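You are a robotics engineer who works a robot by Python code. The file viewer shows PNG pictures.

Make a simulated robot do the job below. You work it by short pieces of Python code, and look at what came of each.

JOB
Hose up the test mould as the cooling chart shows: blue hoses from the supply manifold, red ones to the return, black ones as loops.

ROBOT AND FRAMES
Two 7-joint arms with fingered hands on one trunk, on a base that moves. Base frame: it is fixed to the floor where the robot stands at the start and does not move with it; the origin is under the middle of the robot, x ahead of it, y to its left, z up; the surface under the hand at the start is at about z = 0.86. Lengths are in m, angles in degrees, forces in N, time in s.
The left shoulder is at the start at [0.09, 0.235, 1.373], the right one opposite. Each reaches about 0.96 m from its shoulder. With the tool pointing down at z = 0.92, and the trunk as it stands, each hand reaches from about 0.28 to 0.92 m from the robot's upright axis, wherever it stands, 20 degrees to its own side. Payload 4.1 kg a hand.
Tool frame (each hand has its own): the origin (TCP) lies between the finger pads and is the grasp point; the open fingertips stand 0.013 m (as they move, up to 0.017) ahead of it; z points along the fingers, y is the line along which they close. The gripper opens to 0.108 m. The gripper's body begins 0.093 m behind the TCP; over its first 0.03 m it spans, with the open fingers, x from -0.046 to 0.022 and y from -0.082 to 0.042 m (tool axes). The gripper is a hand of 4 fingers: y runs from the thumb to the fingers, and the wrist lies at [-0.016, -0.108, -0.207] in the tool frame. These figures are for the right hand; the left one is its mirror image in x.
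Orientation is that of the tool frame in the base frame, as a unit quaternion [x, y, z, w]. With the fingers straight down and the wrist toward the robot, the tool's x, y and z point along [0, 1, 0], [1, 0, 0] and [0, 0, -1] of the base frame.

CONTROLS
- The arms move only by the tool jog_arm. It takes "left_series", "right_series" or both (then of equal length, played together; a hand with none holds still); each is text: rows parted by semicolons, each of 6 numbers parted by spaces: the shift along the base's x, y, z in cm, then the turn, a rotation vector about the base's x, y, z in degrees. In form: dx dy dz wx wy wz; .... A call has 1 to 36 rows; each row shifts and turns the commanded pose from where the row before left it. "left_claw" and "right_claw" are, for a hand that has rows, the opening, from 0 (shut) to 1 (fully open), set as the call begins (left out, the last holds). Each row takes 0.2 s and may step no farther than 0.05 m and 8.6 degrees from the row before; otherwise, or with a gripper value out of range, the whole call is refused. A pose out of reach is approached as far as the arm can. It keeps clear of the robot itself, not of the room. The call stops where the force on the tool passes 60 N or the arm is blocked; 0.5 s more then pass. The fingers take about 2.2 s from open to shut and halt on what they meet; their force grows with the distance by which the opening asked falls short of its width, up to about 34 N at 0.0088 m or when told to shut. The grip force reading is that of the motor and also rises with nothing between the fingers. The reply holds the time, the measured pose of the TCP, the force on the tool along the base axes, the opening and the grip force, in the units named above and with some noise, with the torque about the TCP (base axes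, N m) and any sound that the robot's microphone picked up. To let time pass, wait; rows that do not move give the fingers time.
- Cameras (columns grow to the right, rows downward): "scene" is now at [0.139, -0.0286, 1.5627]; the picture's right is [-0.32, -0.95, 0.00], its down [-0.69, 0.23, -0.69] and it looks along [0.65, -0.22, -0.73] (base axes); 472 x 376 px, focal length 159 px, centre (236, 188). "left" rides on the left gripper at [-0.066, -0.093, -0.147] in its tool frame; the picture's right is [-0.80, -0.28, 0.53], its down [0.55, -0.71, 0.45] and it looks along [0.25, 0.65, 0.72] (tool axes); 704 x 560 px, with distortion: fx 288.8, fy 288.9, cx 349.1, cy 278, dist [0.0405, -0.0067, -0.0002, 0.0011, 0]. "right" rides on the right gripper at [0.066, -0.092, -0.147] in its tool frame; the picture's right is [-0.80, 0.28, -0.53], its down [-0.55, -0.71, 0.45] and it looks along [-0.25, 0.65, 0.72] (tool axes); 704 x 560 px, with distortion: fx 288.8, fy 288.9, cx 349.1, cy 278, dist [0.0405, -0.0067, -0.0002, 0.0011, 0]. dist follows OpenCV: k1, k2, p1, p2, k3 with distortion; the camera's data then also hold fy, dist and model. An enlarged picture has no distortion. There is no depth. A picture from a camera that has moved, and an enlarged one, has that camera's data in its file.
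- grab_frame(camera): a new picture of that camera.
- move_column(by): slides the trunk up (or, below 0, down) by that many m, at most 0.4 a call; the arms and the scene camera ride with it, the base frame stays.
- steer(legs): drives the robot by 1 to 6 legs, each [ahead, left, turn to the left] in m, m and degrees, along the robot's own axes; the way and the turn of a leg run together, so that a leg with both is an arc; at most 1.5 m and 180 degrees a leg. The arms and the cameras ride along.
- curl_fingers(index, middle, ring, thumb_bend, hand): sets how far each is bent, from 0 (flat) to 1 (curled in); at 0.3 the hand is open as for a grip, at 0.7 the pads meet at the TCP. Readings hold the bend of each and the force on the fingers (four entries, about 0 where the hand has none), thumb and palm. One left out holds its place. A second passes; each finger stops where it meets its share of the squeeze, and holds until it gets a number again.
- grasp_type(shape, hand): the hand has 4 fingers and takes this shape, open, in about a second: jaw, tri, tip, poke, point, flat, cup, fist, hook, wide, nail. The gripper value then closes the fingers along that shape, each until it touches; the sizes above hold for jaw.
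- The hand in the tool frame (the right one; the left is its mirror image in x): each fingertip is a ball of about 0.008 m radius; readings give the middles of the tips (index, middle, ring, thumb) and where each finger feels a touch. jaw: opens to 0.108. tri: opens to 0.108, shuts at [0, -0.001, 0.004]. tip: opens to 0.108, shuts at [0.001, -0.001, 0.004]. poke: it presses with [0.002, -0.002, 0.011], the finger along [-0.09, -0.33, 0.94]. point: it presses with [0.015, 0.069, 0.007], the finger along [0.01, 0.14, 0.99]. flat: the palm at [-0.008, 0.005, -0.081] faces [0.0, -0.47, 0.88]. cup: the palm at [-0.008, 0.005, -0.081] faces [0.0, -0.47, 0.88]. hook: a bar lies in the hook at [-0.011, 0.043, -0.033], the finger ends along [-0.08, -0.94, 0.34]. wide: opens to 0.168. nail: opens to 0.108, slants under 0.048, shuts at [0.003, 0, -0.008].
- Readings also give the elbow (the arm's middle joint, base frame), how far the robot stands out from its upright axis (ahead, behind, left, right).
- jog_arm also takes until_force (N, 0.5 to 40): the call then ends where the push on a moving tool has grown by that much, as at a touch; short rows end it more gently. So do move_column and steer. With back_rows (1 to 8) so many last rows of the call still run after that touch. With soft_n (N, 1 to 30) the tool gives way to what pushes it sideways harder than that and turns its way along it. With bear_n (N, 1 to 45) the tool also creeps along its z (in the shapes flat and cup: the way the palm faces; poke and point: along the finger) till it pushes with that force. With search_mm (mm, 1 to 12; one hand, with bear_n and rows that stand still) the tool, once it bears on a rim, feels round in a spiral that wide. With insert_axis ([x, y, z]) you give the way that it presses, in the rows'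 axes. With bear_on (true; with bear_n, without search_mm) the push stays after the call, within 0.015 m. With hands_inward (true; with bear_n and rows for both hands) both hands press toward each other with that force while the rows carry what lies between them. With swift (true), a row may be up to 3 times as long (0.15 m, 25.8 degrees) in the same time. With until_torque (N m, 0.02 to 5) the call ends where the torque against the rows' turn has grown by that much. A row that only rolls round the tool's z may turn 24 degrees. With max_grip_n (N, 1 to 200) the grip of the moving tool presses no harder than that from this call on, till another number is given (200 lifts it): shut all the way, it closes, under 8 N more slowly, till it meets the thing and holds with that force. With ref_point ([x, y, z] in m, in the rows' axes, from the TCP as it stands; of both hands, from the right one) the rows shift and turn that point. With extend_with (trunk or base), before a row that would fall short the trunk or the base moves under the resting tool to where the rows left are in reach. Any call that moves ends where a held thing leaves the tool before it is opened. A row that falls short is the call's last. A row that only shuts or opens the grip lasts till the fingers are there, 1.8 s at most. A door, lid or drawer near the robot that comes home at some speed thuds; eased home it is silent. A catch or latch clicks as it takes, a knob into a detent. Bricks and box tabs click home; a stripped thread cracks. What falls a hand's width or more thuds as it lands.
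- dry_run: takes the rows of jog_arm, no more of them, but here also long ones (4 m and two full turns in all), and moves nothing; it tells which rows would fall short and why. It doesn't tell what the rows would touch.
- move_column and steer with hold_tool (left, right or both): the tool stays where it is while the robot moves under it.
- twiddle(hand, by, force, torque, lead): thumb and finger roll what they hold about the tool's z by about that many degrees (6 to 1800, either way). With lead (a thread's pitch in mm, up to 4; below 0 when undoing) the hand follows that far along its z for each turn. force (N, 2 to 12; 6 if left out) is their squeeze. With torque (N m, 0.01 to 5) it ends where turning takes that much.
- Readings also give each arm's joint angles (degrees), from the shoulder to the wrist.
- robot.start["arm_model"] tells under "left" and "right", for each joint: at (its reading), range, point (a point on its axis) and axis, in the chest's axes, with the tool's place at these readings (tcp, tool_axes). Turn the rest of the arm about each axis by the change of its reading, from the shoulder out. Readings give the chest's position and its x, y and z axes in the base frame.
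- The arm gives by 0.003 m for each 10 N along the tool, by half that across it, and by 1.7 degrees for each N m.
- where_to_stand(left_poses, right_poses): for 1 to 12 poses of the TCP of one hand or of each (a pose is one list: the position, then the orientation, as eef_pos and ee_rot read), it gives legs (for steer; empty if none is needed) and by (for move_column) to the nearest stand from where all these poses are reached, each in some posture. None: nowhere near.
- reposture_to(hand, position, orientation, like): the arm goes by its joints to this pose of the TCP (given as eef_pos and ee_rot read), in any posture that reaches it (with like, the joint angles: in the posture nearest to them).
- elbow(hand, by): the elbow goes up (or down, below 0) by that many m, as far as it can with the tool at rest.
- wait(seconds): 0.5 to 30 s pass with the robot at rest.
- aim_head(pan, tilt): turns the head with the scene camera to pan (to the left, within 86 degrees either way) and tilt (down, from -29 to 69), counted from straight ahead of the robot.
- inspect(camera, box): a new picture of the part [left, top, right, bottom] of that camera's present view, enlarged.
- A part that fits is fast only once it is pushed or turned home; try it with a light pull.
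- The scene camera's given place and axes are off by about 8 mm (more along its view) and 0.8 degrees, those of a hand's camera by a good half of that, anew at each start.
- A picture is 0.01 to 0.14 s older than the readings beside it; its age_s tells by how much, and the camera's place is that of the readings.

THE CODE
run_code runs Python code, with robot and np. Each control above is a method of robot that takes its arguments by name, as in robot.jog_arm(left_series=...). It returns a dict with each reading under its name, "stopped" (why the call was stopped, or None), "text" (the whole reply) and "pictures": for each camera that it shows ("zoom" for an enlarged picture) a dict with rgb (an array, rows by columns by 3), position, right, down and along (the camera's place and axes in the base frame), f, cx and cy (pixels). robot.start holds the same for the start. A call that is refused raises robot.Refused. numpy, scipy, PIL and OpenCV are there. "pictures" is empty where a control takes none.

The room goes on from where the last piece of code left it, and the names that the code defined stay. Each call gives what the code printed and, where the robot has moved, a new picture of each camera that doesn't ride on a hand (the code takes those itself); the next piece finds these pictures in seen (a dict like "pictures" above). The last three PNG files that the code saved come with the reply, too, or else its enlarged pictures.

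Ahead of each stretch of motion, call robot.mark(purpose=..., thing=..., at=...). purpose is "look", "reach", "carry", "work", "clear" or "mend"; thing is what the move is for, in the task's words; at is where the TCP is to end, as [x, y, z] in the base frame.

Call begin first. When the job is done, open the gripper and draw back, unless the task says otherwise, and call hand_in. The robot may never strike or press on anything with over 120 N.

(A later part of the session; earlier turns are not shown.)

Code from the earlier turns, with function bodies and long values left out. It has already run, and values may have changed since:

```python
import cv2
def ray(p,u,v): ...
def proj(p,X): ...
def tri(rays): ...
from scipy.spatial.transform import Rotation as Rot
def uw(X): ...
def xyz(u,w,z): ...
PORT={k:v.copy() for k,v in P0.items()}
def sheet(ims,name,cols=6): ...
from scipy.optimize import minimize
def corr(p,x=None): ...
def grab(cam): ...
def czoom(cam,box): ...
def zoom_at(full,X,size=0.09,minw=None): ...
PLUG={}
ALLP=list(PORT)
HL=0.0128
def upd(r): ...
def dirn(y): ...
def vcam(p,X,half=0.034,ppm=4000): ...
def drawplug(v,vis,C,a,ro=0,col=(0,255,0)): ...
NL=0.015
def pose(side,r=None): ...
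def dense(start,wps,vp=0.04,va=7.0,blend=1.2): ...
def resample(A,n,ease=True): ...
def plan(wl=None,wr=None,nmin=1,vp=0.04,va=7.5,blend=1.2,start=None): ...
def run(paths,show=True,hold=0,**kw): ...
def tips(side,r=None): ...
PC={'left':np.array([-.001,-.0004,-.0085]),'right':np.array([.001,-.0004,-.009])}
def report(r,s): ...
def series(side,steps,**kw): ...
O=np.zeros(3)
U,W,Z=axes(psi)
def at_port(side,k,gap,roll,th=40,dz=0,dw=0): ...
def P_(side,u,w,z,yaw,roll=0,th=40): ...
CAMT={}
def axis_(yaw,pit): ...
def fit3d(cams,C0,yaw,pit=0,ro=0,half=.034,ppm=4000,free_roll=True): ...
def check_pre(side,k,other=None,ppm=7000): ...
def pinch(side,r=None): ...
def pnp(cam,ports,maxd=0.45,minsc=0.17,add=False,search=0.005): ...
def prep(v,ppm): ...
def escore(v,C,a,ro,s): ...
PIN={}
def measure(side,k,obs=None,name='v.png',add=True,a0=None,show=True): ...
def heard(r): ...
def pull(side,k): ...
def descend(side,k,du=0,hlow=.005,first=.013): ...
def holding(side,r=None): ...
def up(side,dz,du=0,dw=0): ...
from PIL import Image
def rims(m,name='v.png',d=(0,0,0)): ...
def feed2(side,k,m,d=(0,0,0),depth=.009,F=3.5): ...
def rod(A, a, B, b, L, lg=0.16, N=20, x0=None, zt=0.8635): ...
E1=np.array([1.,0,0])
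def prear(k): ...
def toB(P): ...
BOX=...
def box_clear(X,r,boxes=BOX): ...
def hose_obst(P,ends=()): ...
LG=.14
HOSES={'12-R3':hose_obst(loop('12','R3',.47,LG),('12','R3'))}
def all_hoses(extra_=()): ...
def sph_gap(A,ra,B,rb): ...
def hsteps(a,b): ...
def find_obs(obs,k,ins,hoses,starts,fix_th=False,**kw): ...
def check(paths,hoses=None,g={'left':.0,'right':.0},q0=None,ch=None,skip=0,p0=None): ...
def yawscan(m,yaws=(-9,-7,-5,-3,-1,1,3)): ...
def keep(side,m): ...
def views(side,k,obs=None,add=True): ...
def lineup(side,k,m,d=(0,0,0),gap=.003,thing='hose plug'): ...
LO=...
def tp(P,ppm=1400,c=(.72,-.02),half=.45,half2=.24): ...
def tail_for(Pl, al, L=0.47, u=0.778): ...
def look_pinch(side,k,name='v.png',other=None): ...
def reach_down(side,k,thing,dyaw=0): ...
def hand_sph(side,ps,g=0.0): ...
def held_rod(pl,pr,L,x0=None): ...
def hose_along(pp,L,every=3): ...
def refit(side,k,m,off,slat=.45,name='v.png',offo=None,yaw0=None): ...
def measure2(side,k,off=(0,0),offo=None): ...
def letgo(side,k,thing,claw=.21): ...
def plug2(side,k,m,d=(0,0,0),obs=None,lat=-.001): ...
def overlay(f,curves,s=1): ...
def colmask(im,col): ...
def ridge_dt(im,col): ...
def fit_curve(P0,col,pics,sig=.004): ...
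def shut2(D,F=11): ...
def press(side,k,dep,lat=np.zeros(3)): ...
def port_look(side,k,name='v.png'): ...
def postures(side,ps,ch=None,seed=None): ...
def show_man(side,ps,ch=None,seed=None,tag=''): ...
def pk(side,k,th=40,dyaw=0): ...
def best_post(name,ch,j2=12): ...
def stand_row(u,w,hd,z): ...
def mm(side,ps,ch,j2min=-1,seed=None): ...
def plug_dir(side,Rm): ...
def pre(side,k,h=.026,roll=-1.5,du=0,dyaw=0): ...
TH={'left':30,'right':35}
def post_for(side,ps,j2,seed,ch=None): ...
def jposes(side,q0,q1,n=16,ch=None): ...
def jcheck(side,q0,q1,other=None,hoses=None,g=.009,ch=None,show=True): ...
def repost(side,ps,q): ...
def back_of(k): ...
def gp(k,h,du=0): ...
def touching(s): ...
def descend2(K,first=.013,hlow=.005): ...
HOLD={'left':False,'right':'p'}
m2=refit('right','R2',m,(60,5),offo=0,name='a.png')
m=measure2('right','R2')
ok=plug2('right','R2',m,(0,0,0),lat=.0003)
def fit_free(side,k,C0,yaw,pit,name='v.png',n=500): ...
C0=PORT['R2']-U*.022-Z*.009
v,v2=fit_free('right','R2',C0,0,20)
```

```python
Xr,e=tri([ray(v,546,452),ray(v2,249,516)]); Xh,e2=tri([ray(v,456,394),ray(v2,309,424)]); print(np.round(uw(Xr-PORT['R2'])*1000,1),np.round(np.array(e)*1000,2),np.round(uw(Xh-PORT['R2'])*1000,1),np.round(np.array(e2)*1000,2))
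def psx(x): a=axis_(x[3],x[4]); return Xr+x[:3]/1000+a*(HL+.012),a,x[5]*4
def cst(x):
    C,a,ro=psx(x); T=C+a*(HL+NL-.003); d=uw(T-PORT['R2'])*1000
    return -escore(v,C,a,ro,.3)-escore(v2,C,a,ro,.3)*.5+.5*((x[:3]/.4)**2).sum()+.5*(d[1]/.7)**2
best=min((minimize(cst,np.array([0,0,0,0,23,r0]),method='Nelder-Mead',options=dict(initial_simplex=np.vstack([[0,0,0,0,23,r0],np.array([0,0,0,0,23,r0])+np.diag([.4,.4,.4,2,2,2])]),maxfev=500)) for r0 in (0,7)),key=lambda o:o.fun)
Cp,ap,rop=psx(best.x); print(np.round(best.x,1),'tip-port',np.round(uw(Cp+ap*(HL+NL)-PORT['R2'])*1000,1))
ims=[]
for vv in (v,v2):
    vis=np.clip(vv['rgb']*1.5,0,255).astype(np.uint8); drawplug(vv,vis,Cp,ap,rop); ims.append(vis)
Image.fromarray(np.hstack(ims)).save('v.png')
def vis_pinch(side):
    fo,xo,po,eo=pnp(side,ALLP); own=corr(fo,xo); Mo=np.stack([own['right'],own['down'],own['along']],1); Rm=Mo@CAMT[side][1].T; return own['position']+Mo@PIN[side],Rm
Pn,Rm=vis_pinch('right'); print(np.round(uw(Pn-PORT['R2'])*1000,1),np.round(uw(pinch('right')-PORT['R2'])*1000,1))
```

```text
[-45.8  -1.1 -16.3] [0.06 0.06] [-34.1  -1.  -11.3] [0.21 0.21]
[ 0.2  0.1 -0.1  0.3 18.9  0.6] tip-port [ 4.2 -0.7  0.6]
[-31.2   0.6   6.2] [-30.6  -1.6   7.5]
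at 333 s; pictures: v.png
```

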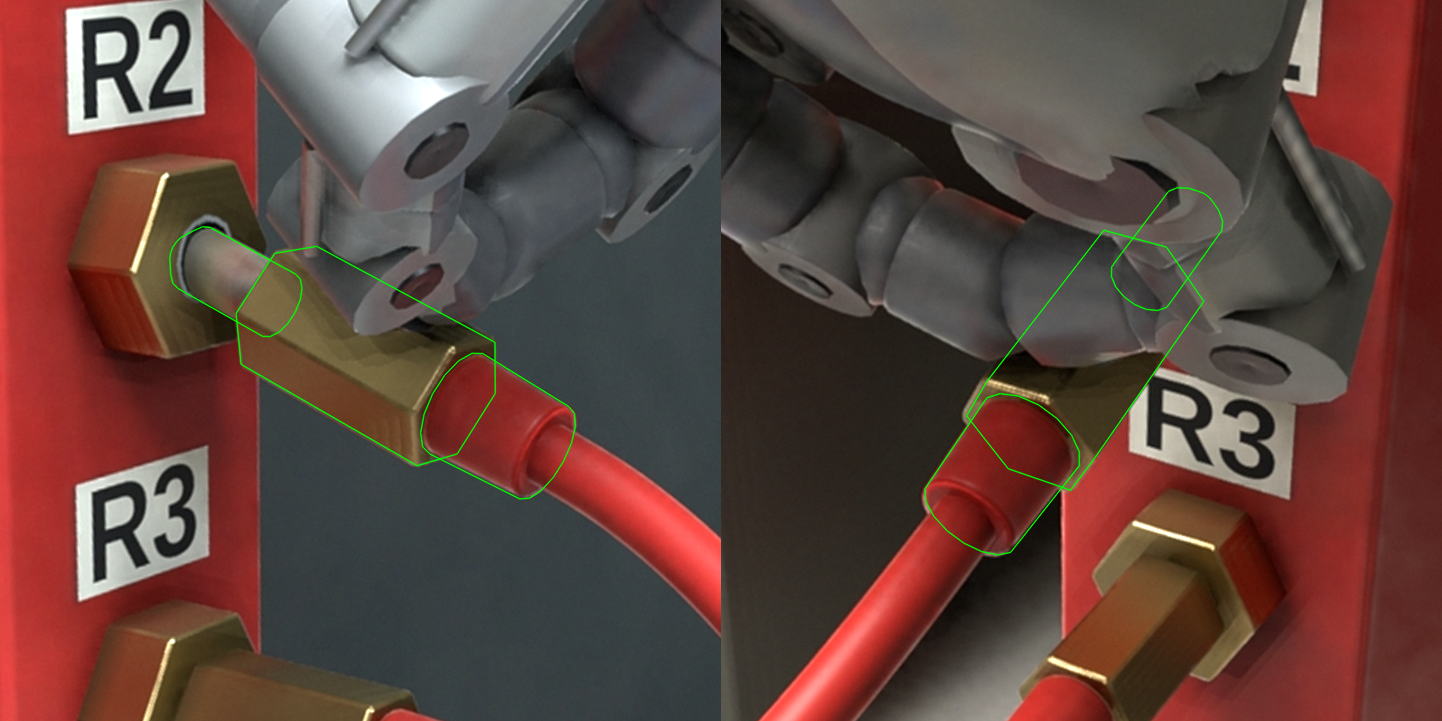

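```python
npl=Z-ap*(ap@Z); npl/=np.linalg.norm(npl); Xr_=Cp-ap*(HL+.012)
tgtPn=Xr_+ap*.0033+npl*.0023+W*.0012
p0,R0=pose('right'); Rc=Rot.from_rotvec(-W*np.radians(15)).as_matrix(); print(uw(Rc@U))
cur=p0+R0@PC['right']; new=cur+(tgtPn-Pn); g=(new-Rc@R0@PC['right'],Rc@R0)
mid=(cur+(tgtPn-Pn)*[1,1,0]+Z*.0-(Rot.from_rotvec(-W*np.radians(6)).as_matrix()@R0)@PC['right'],Rot.from_rotvec(-W*np.radians(6)).as_matrix()@R0)
HOLD['right']=False
pp={'right':[pose('right')]+resample(dense(pose('right'),[mid]),2,ease=False)[1:]+resample(dense(mid,[g]),4,ease=False)[1:]}
check(pp,all_hoses(),g={'left':.009,'right':.009})
robot.mark(purpose='mend',thing='red hose plug hanging in R2: pinch it again',at=[float(x) for x in g[0]])
r=run(pp,right_claw=.2,max_grip_n=11,hold=1); report(r,'right')
def free_look(side,k,Cp,ap,name='v.png'):
    v,v2=fit_free(side,k,Cp-ap*.015,0,0); Pn,Rm=vis_pinch(side); ims=[]
    for vv in (v,v2):
        vis=np.clip(vv['rgb']*1.5,0,255).astype(np.uint8); drawplug(vv,vis,Cp,ap,rop); cv2.circle(vis,tuple(int(x) for x in proj(vv,Pn)),3,(255,255,0),-1); ims.append(vis[110:610])
    Image.fromarray(np.hstack(ims)).save(name); return Pn
Pn=free_look('right','R2',Cp,ap); print('Pn vs target',np.round(uw(Pn-tgtPn)*1000,1))
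```

```text
[0.9659 0.     0.2588]
6 rows {'r box': (0.013, 0), 'r tab': (0.12, 6), 'r -err': (-0.0, 6), 'r marg': (35.511, 0), 'r hose': (0.029, 6), 'shelf': (0.052, 3), 'arms': (0.042, 0)}
{'right': [34, 24, 4, 72, 69, -71, -118]}
t 335.2 stopped None ["right joints allow a turn about the tool's z of: [90.0, -250.0]", 'heard: thud']
  right uwz [ 0.8775 -0.2983  0.9792] F [-0.2 -0.7  0.7] gap 0.0216 grip 0.0 q [  33   24    3   74   69  -70 -116] elb [ 0.397 -0.283  1.092]
t 335.2 F [-0.2 -0.7  0.7] gap 0.0216 grip 0.0 ff 0.1 0.0 tipz [122.5 125.3] sep 38.1 touch(u,w,z) [None, None] 
Pn vs target [0.2 2.2 1.1]
at 335 s; pictures: scene, v.png
```

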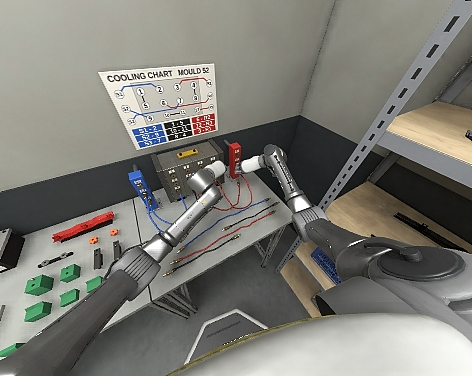

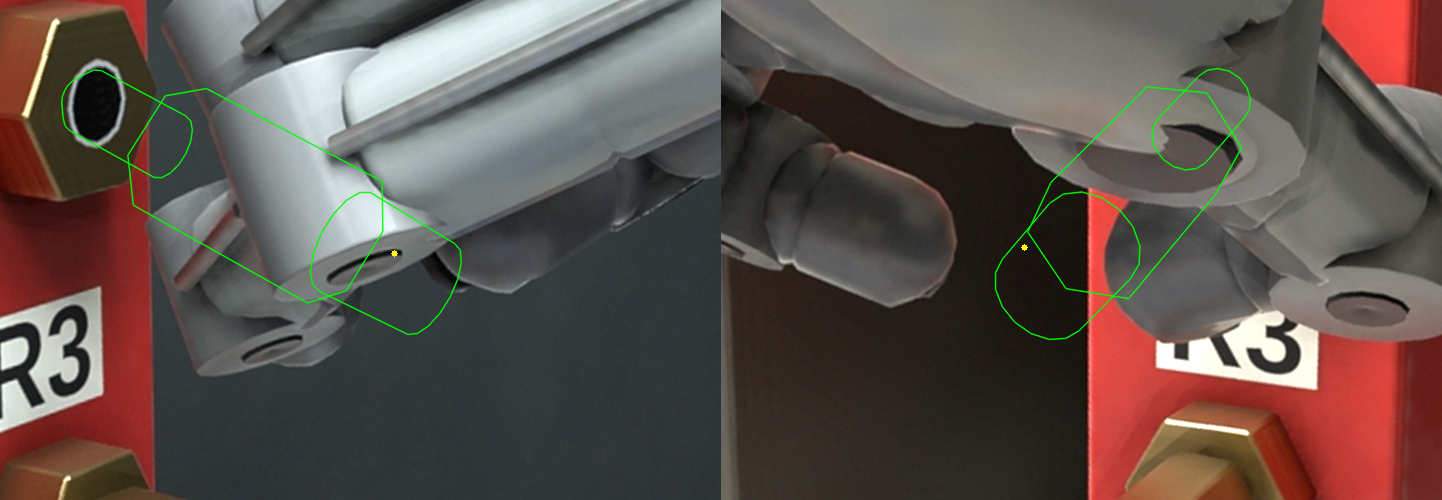

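```python
fs=czoom('scene',[190,140,300,228]); fl=grab('left'); fr=grab('right')
Image.fromarray(np.hstack([fl['rgb'],fr['rgb']])).save('v.png'); Image.fromarray(cv2.resize(fs['rgb'],None,fx=2,fy=2)).save('s.png')
```

```text
at 335 s; pictures: v.png, s.png
```

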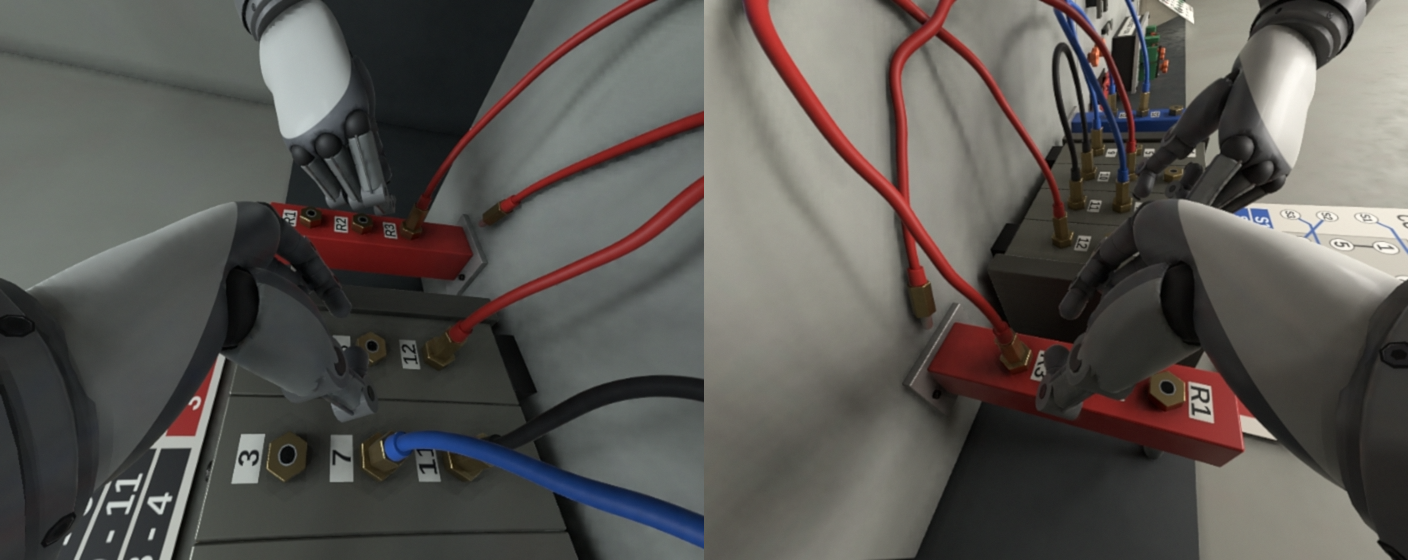

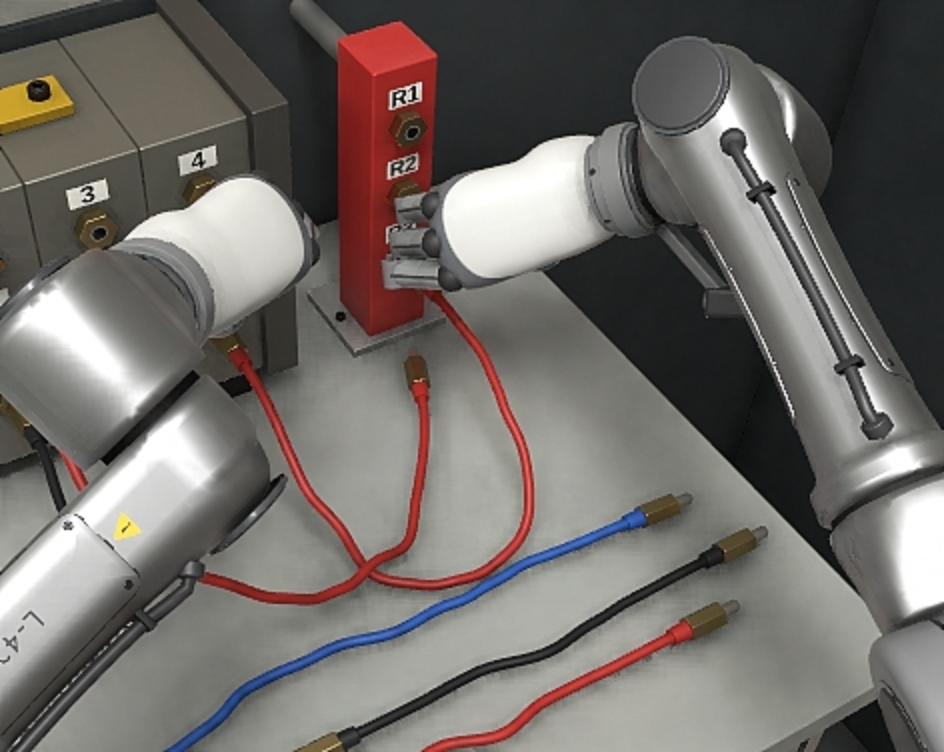

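```python
X0,e=tri([ray(fl,494,213),ray(fr,921-704,298)]); print(uw(X0),e)
C,yaw,pit,ims=fit3d(['left','right','scene'],X0,-25,0); sheet(ims,'a.png',3)
PLUG['H9R']=[np.array([C[0],C[1],.8674]),yaw]
Pr=fit_curve(LO['12-R3'],'red',[fl,fr,fs]); print(np.round(Pr[::2],3).tolist())
Pf0=rod(prear('6'),E1,uw(C-dirn(yaw)*.0248),uw(dirn(yaw)),.47,LG); Pf=fit_curve(Pf0,'red',[fl,fr,fs]); print(np.round(Pf[::2],3).tolist())
Image.fromarray(np.hstack([overlay(f,[Pr,Pf]) for f in (fl,fr)])).save('v.png'); Image.fromarray(overlay(fs,[Pr,Pf],2)).save('s.png')
```

```text
[ 0.8761 -0.2878  0.8691] [0.0025458699347483673, 0.0025458699347484267]
fit [ 0.8747 -0.2879  0.8679] yaw -24.1 pitch 1.0 roll -10 cost 0.196
[[0.875, -0.155, 0.94], [0.831, -0.153, 0.93], [0.793, -0.155, 0.907], [0.749, -0.162, 0.889], [0.707, -0.182, 0.881], [0.698, -0.23, 0.873], [0.714, -0.275, 0.874], [0.743, -0.292, 0.892], [0.786, -0.301, 0.914], [0.831, -0.304, 0.932], [0.875, -0.3, 0.94]]
[[0.875, -0.016, 0.995], [0.832, -0.017, 0.987], [0.794, -0.022, 0.967], [0.749, -0.053, 0.938], [0.713, -0.107, 0.912], [0.716, -0.138, 0.894], [0.732, -0.153, 0.876], [0.743, -0.189, 0.864], [0.771, -0.227, 0.865], [0.812, -0.255, 0.868], [0.852, -0.278, 0.868]]
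at 335 s; pictures: a.png, v.png, s.png
```

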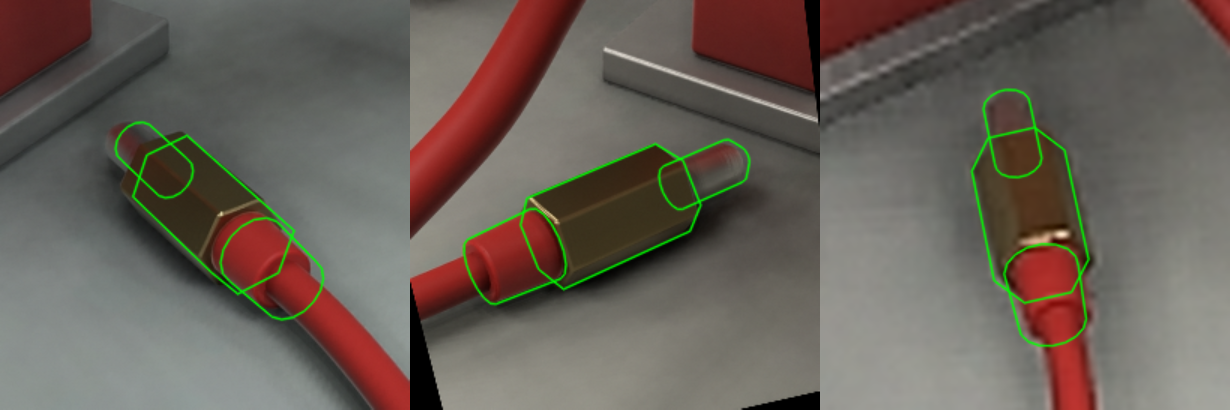

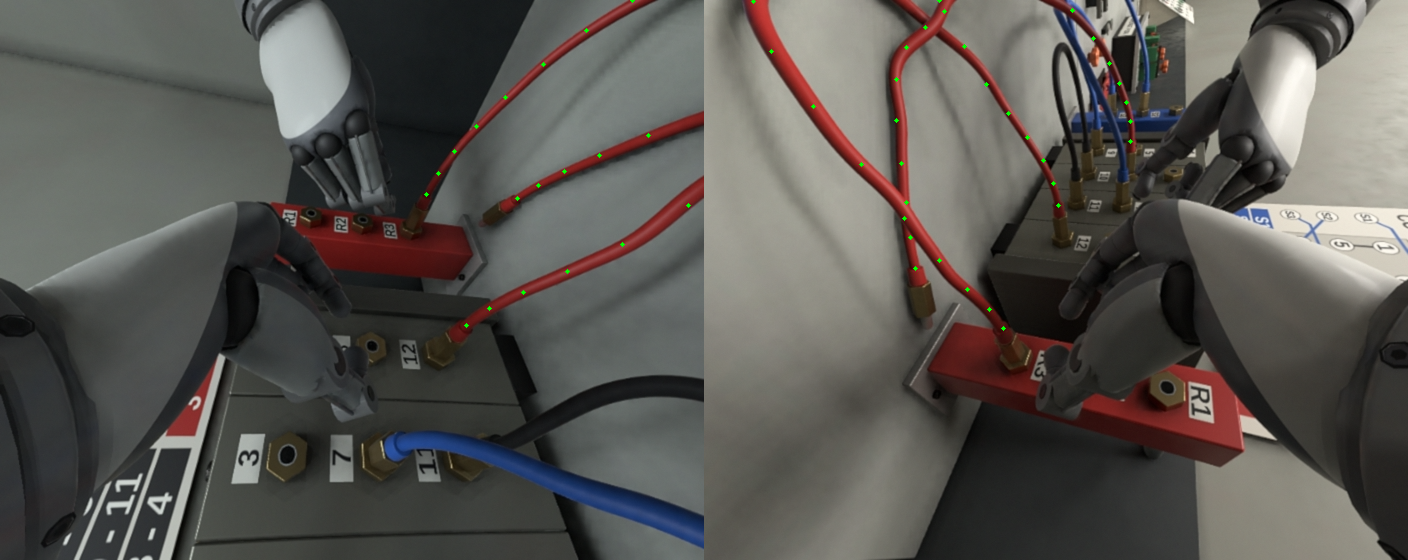

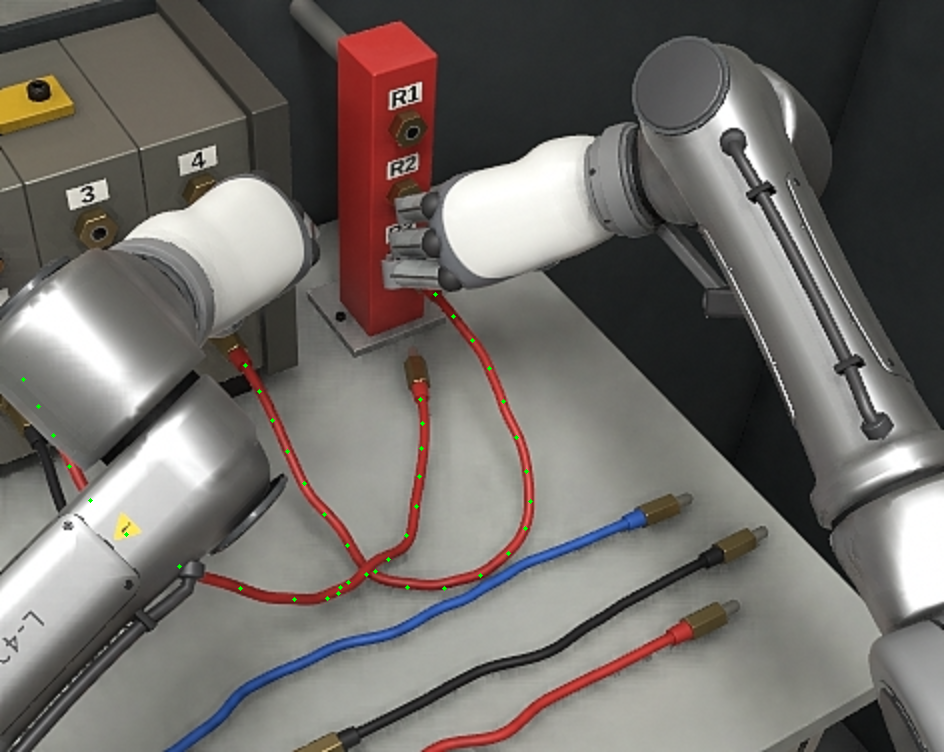

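```python
PLUG['H9R']=[xyz(.8751,-.2882,.8674),-24.]; HOSES['12-R3']=hose_obst(Pr,('12','R3')); TH['right']=40; HOLD={'left':False,'right':False}
for dy in (0,-4,-8,-12):
    X,r_=hand_sph('right',pre('right','H9R',h=.009,dyaw=dy),.009); H=all_hoses(); d=(np.linalg.norm(X[:,None]-H[0][None],axis=2)-r_[:,None]-H[1]).min(1); print(dy,np.round(np.sort(d)[:4],3),np.argsort(d)[:4],'box %.3f'%box_clear(X,r_,BOX[:3]))
g=pre('right','H9R',h=.024,dyaw=-6); c_=uw(gp('H9R',0))
wr=[P_('right',.85,-.268,.985,-14,0,45),P_('right',.845,-.252,.94,-30,-1,40),P_('right',c_[0]-.006,c_[1]+.022,.892,-30,-1.5,40),g]
pp=plan(wr=wr,vp=.02,va=6); check(pp,g={'left':.009,'right':.009})
print([round(sph_gap(*hand_sph('right',ps,.009),*all_hoses()),3) for ps in pp['right']])
```

```text
0 [-0.022  0.004  0.013  0.013] [13 14  9 12] box 0.033
-4 [-0.019  0.007  0.012  0.013] [13 14 12  9] box 0.032
-8 [-0.016  0.01   0.011  0.014] [13 14 12  9] box 0.030
-12 [-0.013  0.01   0.012  0.015] [13 12 14  9] box 0.029
11 rows {'r box': (0.031, 11), 'r tab': (0.024, 11), 'r -err': (-0.0, 11), 'r marg': (34.035, 8), 'r hose': (-0.014, 11), 'shelf': (0.055, 0), 'arms': (0.017, 5)}
{'right': [27, 13, 0, 74, 40, -53, -87]}
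[np.float64(0.03), np.float64(0.03), np.float64(0.032), np.float64(0.031), np.float64(0.025), np.float64(0.016), np.float64(0.008), np.float64(0.004), np.float64(0.0), np.float64(-0.005), np.float64(-0.008), np.float64(-0.014)]
at 335 s; pictures: none, as the robot has not moved
```

```python
robot.mark(purpose='mend',thing='red hose plug that fell out of R2',at=[float(x) for x in pre('right','H9R',h=.009,dyaw=-6)[0]])
r=run(pp,hold=1); report(r,'right')
ims=check_pre('right','H9R',other='left'); sheet([np.clip(i*1.3,0,255).astype(np.uint8) for i in ims],'v.png',2)
```

```text
t 337.9 stopped None ["right joints allow a turn about the tool's z of: [50.0, -80.0]"]
  right uwz [ 0.8629 -0.2821  0.8769] F [-0.2 -0.1  0.5] gap 0.0218 grip 0.1 q [ 26  15  -3  75  42 -52 -85] elb [ 0.368 -0.224  1.043]
t 337.9 F [-0.2 -0.1  0.5] gap 0.0218 grip 0.1 ff 0.1 0.1 tipz [21.8 23.7] sep 38.1 touch(u,w,z) [None, None] 
H9R right [ 0.8692 -0.2842  0.8674] -7.456585353621759 0.069
[ 2.0239 -0.1345 22.5554]
at 338 s; pictures: scene, v.png
```

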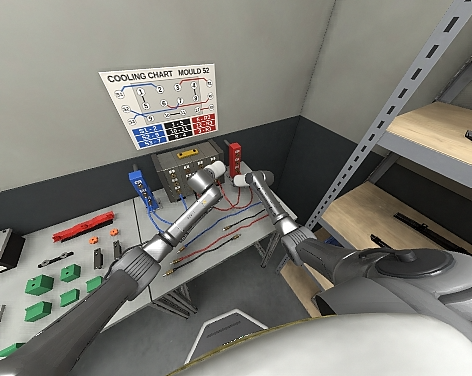

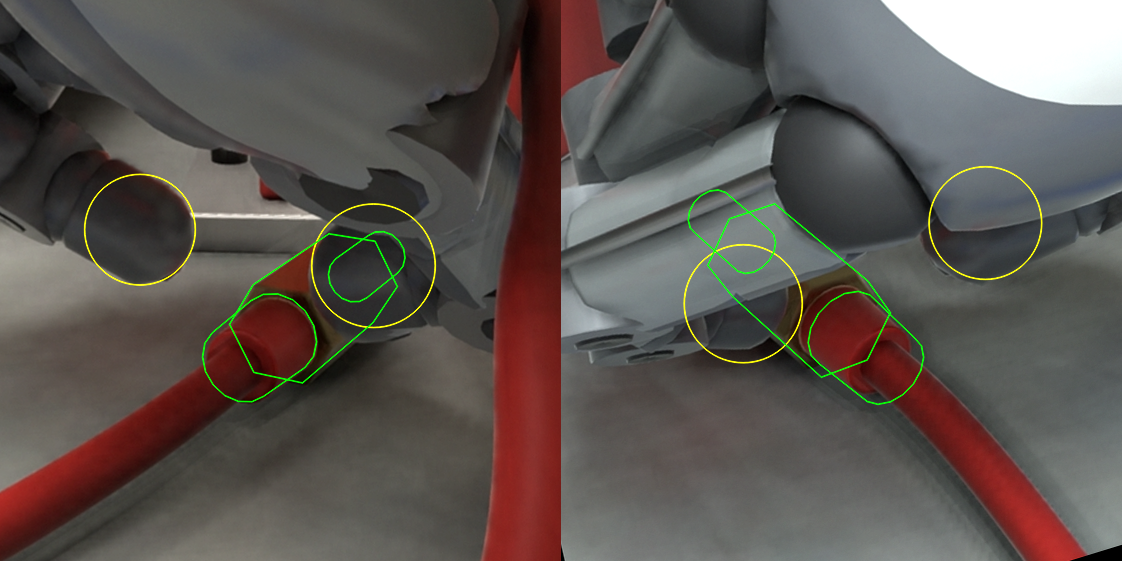

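```python
r=descend('right','H9R'); VS=look_pinch('right','H9R',other='left')
```

```text
t 339.6 F [ 0.9 -0.2  0.4] gap 0.0218 grip 0.1 ff 1.1 0.6 tipz [ 8.4 10.3] sep 38.1 touch(u,w,z) [[1.9, -3.9, -9.0], [3.7, 3.6, -10.3]] stopped in row 6 (right hand): the force on the tool changed by as much as was asked; the commanded pose now lies on the row's line, as far along as the tool got
tips mid vs aim: along 0.5 left -0.2 up 9.2
at 340 s; pictures: scene, v.png
```

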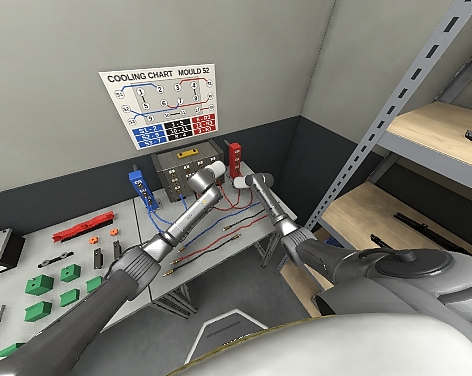

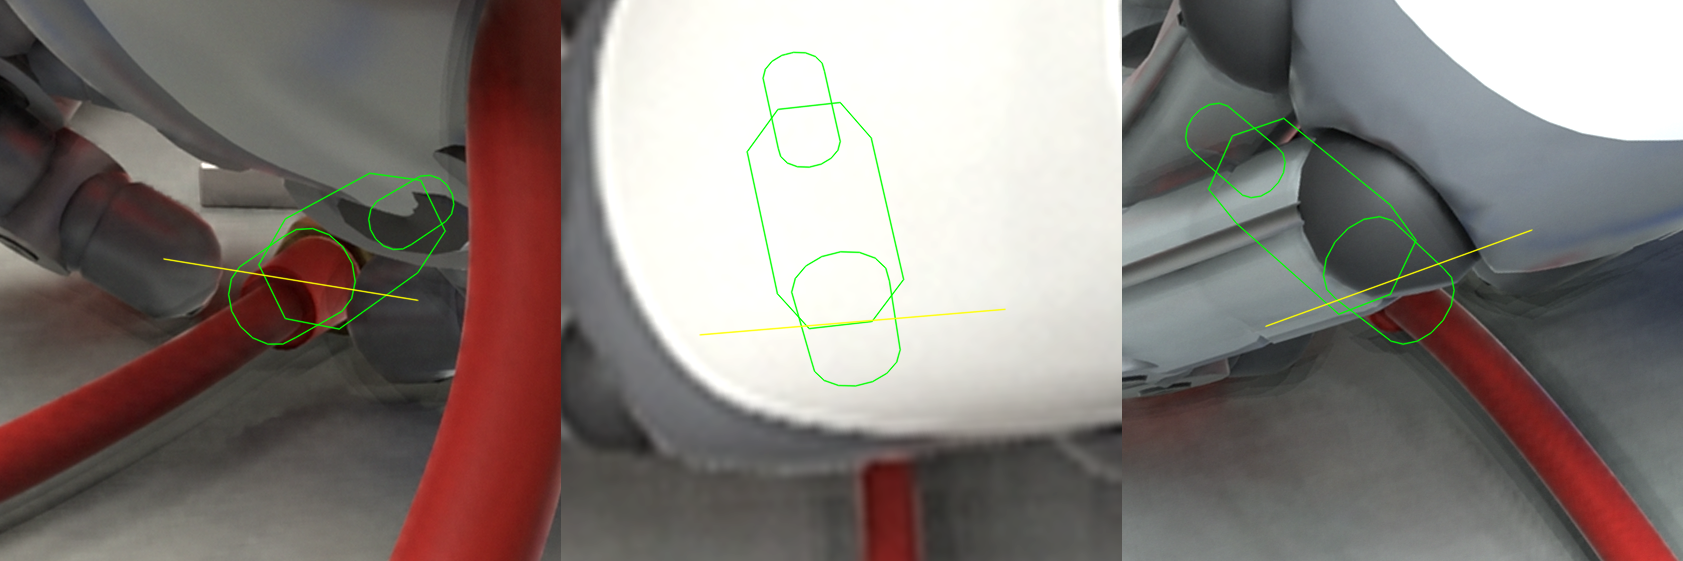

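```python
def shut2(D,F=11,down=.8):
    ser={}
    for s,(k,f,l) in D.items():
        a=dirn(PLUG[k][1]); d=(a*f+np.cross(Z,a)*l)/10; ser[s+'_series']='%.3f %.3f %.3f 0 0 0;0 0 0 0 0 0;0 0 0 0 0 0;0 0 0 0 0 0'%(d[0],d[1],-down/10); ser[s+'_claw']=0
    r=upd(robot.jog_arm(**ser,max_grip_n=F))
    if min(min(r[s+'_finger forces'][0],r[s+'_finger forces'][4]) for s in D)<3.5 or any(np.linalg.norm(np.subtract(*tips(s)[[0,3]]))>.0238 for s in D): r=upd(robot.jog_arm(**{s+'_series':'0 0 0 0 0 0;0 0 0 0 0 0' for s in D}))
    for s in D: report(r,s); print('holding',holding(s)); HOLD[s]='p'
    return r
r=shut2({'right':('H9R',0,0)}); VS=look_pinch('right','H9R',other='left')
```

```text
t 340.9 F [0.8 1.3 4.1] gap 0.0063 grip 10.8 ff 11.2 10.3 tipz [8.  9.7] sep 21.1 touch(u,w,z) [[0.9, -5.3, -2.8], [5.8, 4.0, -3.5]] 
holding True
tips mid vs aim: along -0.4 left -0.0 up 8.6
at 341 s; pictures: scene, v.png
```

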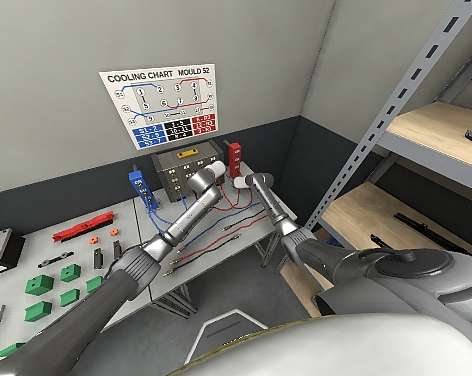

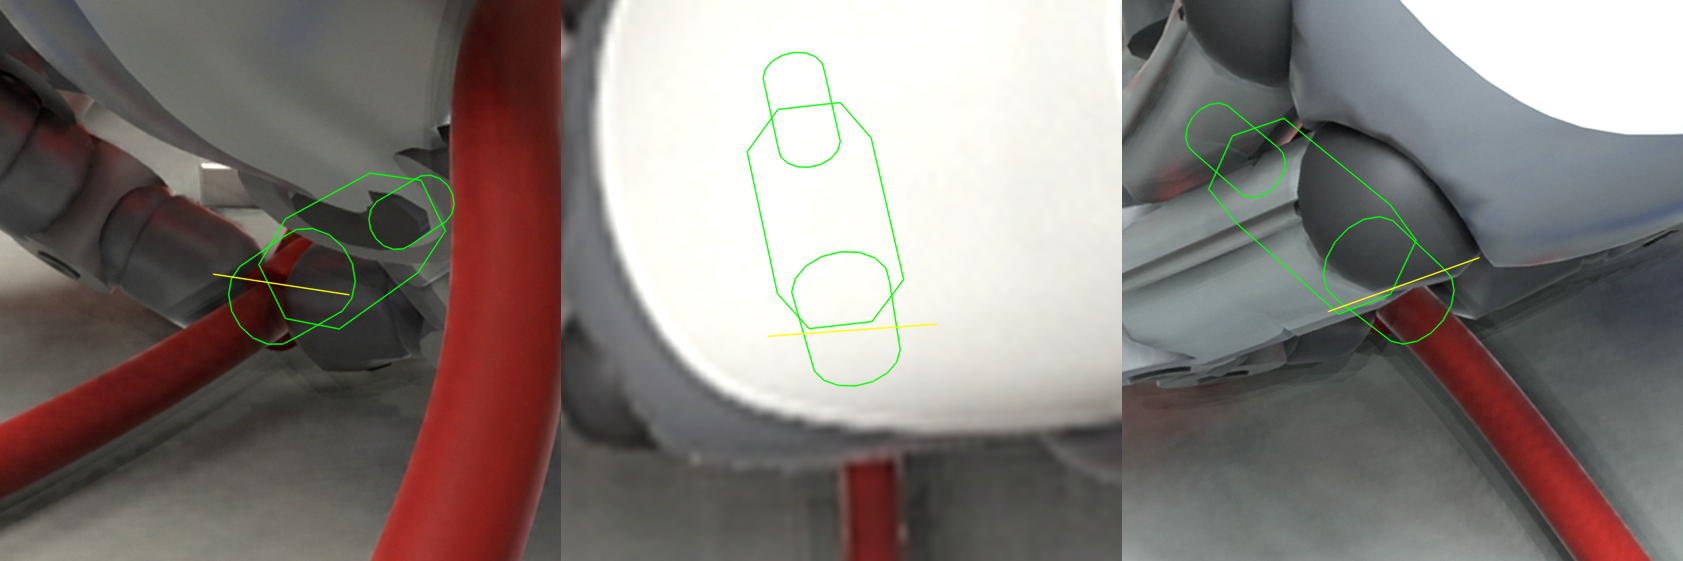

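```python
gR2=at_port('right','R2',.008,0,th=40,dz=.003)
wr=[up('right',.02,du=-.006,dw=.014),P_('right',.842,-.252,.93,-24,-1),P_('right',.842,-.266,.985,-10,0),gR2]
pp=plan(wr=wr,vp=.018,va=5); check(pp,g={'left':.009,'right':0},skip=4); print([float(round(sph_gap(*hand_sph('right',ps,.009),*all_hoses()),3)) for ps in pp['right']])
robot.mark(purpose='mend',thing='red hose plug back up to R2',at=[float(x) for x in gR2[0]])
r=run(pp,hold=2); report(r,'right')
if holding('right'): m=measure('right','R2',show=False); rims(m)
```

```text
12 rows {'r box': (0.008, 12), 'r tab': (0.01, 0), 'r -err': (-0.0, 12), 'r marg': (37.239, 2), 'shelf': (0.038, 12), 'arms': (0.022, 7), 'r hose': (0.007, 4)}
{'right': [37, 29, -3, 72, 72, -77, -108]}
[-0.018, -0.013, -0.002, -0.001, 0.007, 0.01, 0.014, 0.023, 0.031, 0.036, 0.038, 0.041, 0.042]
t 344.6 stopped None ["right joints allow a turn about the tool's z of: [100.0, -230.0]"]
  right uwz [ 0.8598 -0.2994  0.99  ] F [ 0.9  0.  -0.8] gap 0.0044 grip 5.0 q [  36   29   -3   75   72  -77 -106] elb [ 0.406 -0.312  1.117]
t 344.6 F [-0.2  0.  -0.6] gap 0.0044 grip 5.0 ff 4.8 5.0 tipz [133.3 136. ] sep 21.9 touch(u,w,z) [[1.0, -5.1, -0.2], [2.2, 5.8, -2.9]] 
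ports ['R1'] 0.1 ['3', '8', 'R1', 'R2'] 0.4 | in hand [ 0.2 -0.2 -4.   1.9  0.1] score 54 | tip-port [-10.3   2.8  -2.8] yaw 1.8 pitch 0.4 | pinch vs reading [-1.8  1.1  0. ]
at 345 s; pictures: scene, v.png
```

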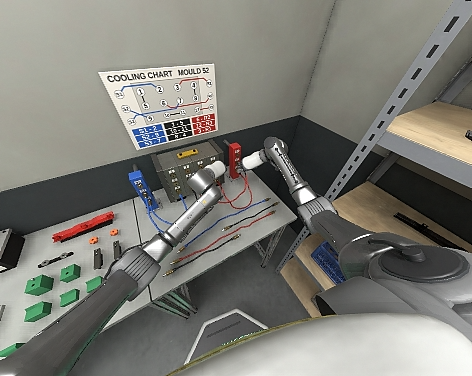

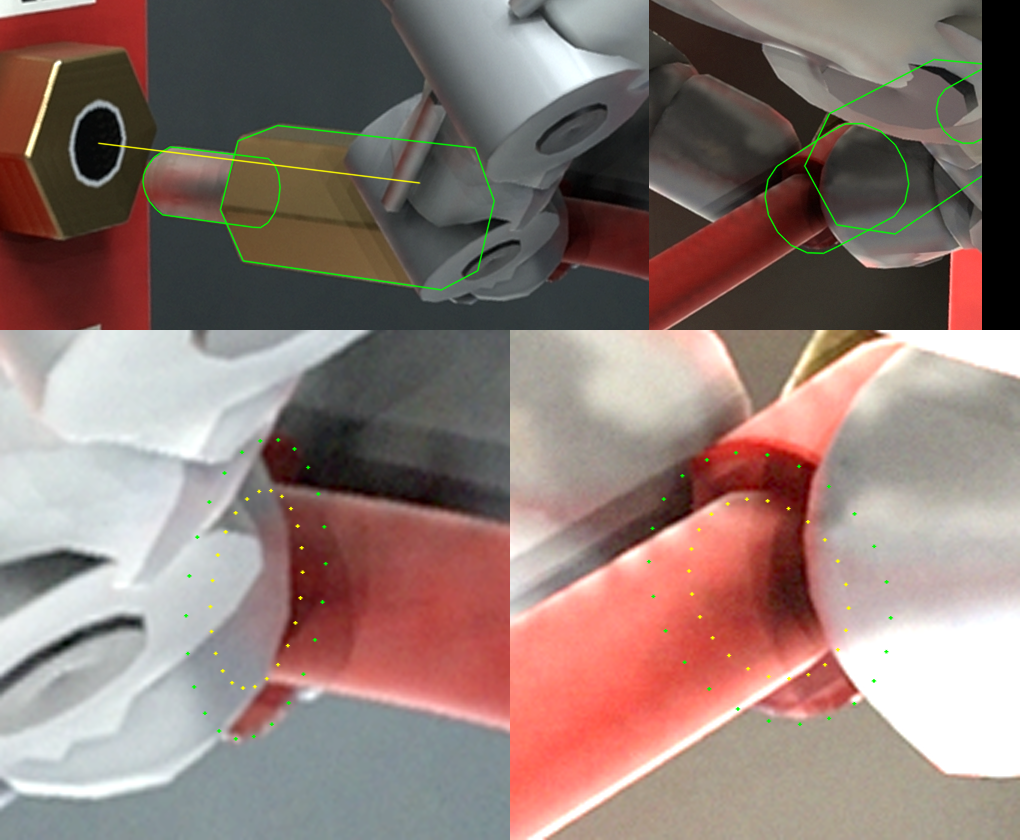

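```python
m2=refit('right','R2',m,(8,-9),offo=0,name='a.png')
keep('right',m2); r=lineup('right','R2',m2,thing='red hose plug'); m=measure2('right','R2')
import os; os.remove('a.png')
```

```text
fit in hand [ 0.4 -0.4 -4.   1.9  0. ] score 55 | tip-port [-10.1   2.6  -2.9] yaw 1.9 pitch 0.3
t 345.2 F [-0.2 -0.4  0.1] gap 0.0044 grip 5.2 ff 5.0 4.9 tipz [136.1 138.9] sep 21.9 touch(u,w,z) [[0.4, -5.1, -0.8], [2.5, 5.0, -2.7]] 
ports ['R1'] 0.1 ['3', '8', 'R1', 'R2'] 0.5 | pinch vs reading [-1.4  1.6 -0. ]
slide (np.float64(0.0), np.float64(0.0))
fit in hand [ 0.5 -0.3 -4.   2.   0.3] score 50 | tip-port [-2.3 -0.1 -0.2] yaw 0.1 pitch 0.1
at 345 s; pictures: scene, v.png
```

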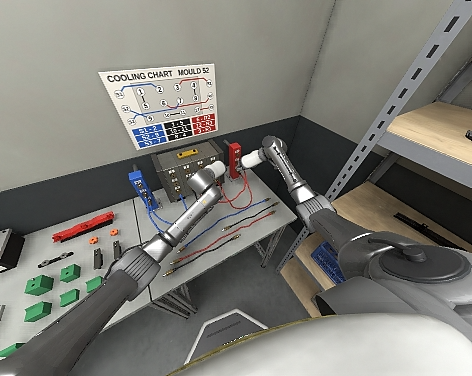

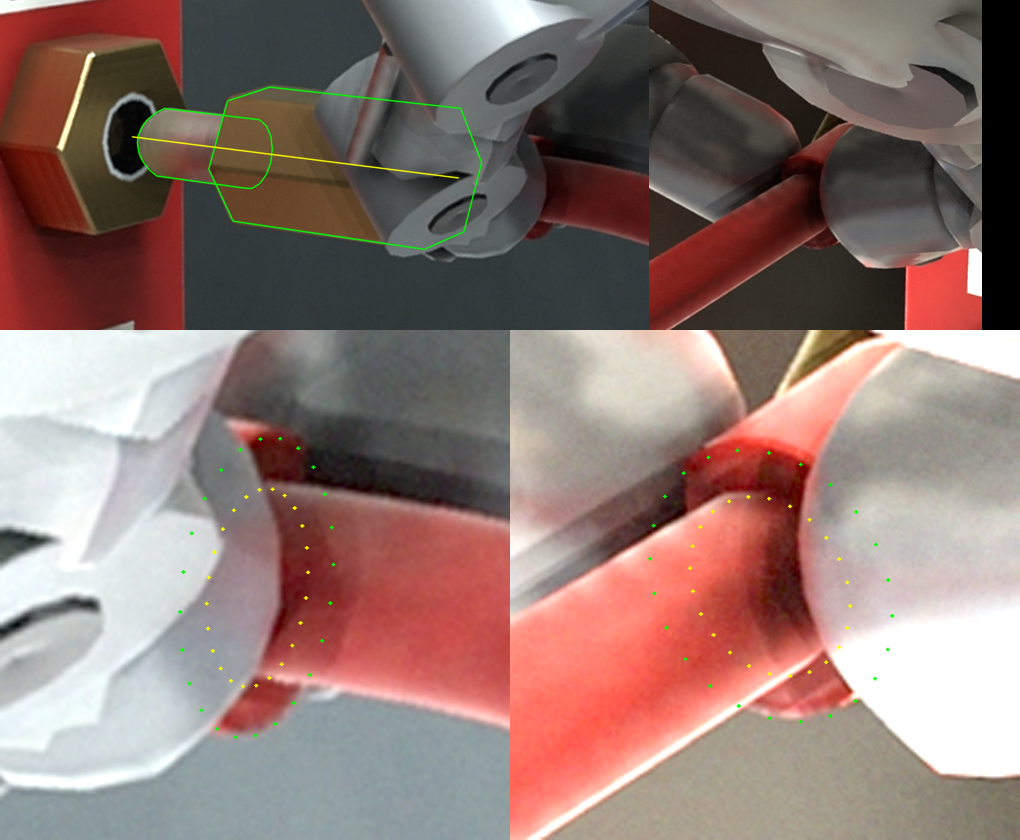

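```python
def seat(side,k,F=9,n=7):
    r=series(side,[U*.0015]*n,until_force=F); report(r,side); print(heard(r),'pinch-port',np.round(uw(pinch(side)-PORT[k])*1000,1)); return r
r,dep=feed2('right','R2',m); 
if dep>.0042 and holding('right'): r=seat('right','R2')
port_look('right','R2')
```

```text
t 347.3 F [ 1.3 -0.3  0.3] gap 0.0056 grip 6.8 ff 6.0 6.5 tipz [138.1 140.9] sep 21.9 touch(u,w,z) [[0.0, -5.6, -1.5], [4.3, 5.9, -2.7]] stopped in row 7 (right hand): the force on the tool changed by as much as was asked; the commanded pose now lies on the row's line, as far along as the tool got
depth mm 6.1 []
t 349.4 F [-4.  -0.2  0. ] gap 0.0035 grip 11.3 ff 9.5 10.3 tipz [137.4 138.3] sep 22.5 touch(u,w,z) [[3.5, -4.8, 0.1], [4.6, 7.0, -2.1]] stopped in row 7 (right hand): the force on the tool changed by as much as was asked; the commanded pose now lies on the row's line, as far along as the tool got
[] pinch-port [-38.   -2.1   5. ]
at 349 s; pictures: scene, v.png
```

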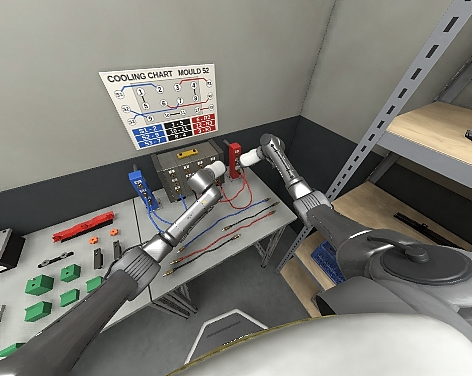

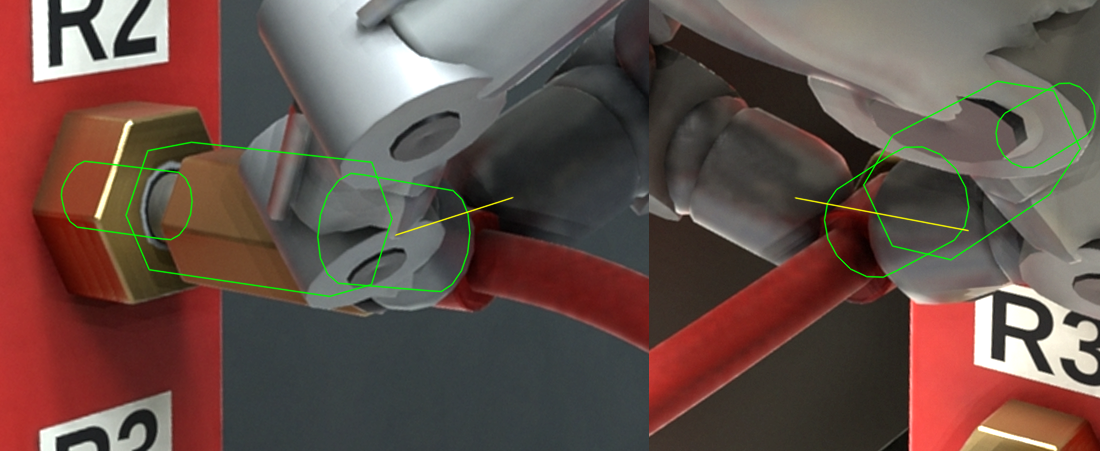

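```python
robot.mark(purpose='work',thing='red hose plug in R2: pinch it on its axis for the push home',at=[float(x) for x in pose('right')[0]-Z*.004])
r=series('right',[-U*.0015,-Z*.002+W*.0005,-Z*.002+W*.0005,O],right_claw=.14); report(r,'right'); port_look('right','R2')
```

```text
t 350.8 F [-0.7  0.1 -0.4] gap 0.0166 grip 0.1 ff 0.1 0.0 tipz [134.1 135.3] sep 33.1 touch(u,w,z) [None, None]
at 351 s; pictures: scene, v.png
```

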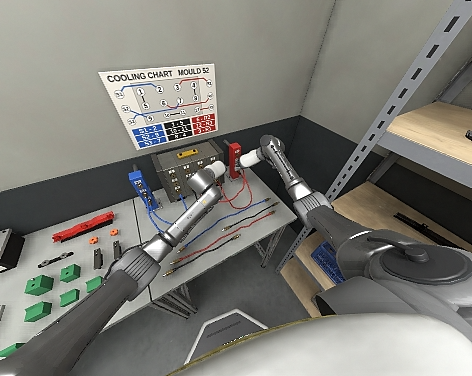

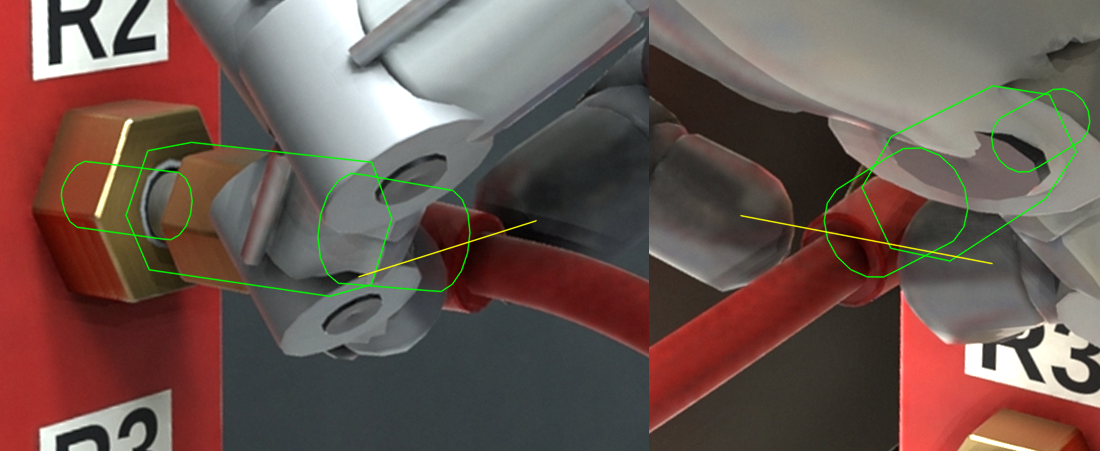

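```python
def home(side,k,dz0=0.,dz1=0.,dw=0.,du0=0.):
    r=series(side,[Z*dz0+W*dw+U*du0,O,O],max_grip_n=11,**{side+'_claw':0}); report(r,side)
    if not holding(side): return False
    robot.mark(purpose='work',thing='hose plug home in port '+k,at=[float(x) for x in pose(side)[0]+U*.005])
    tot=-.0323-(pinch(side)-PORT[k])@U+.0085
    r=series(side,[U*tot/7+Z*dz1/2]*2+[U*tot/7]*5+[O],until_force=28,max_grip_n=25,**{side+'_claw':0}); report(r,side); print(heard(r),'pinch-port',np.round(uw(pinch(side)-PORT[k])*1000,1))
    ok=any('snap' in l for l in heard(r))
    if ok: pull(side,k)
    port_look(side,k); return ok
ok=home('right','R2',dz0=-.0011,dz1=.001); print(ok)
```

```text
t 351.9 F [-0.2 -0.6  0.2] gap 0.0069 grip 10.8 ff 7.4 7.7 tipz [134.1 134.5] sep 21.6 touch(u,w,z) [[0.3, -4.4, -0.1], [2.2, 5.1, 0.0]] 
t 354.0 F [-15.9  -0.5   0.5] gap 0.0079 grip 25.3 ff 24.9 26.5 tipz [133.3 135.3] sep 20.2 touch(u,w,z) [[2.9, -4.7, -0.3], [5.3, 4.9, -2.3]] 
['heard: snap'] pinch-port [-30.5  -0.7  -0.4]
t 355.7 F [ 4.4 -1.5 -0.1] gap 0.0043 grip 25.0 ff 18.8 21.1 tipz [133.6 135.2] sep 21.6 touch(u,w,z) [[-0.2, -4.0, 1.3], [2.6, 6.1, -2.3]] 
[] moved back 1.2 pinch-port [-31.7  -1.4   0.5]
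True
at 356 s; pictures: scene, v.png
```

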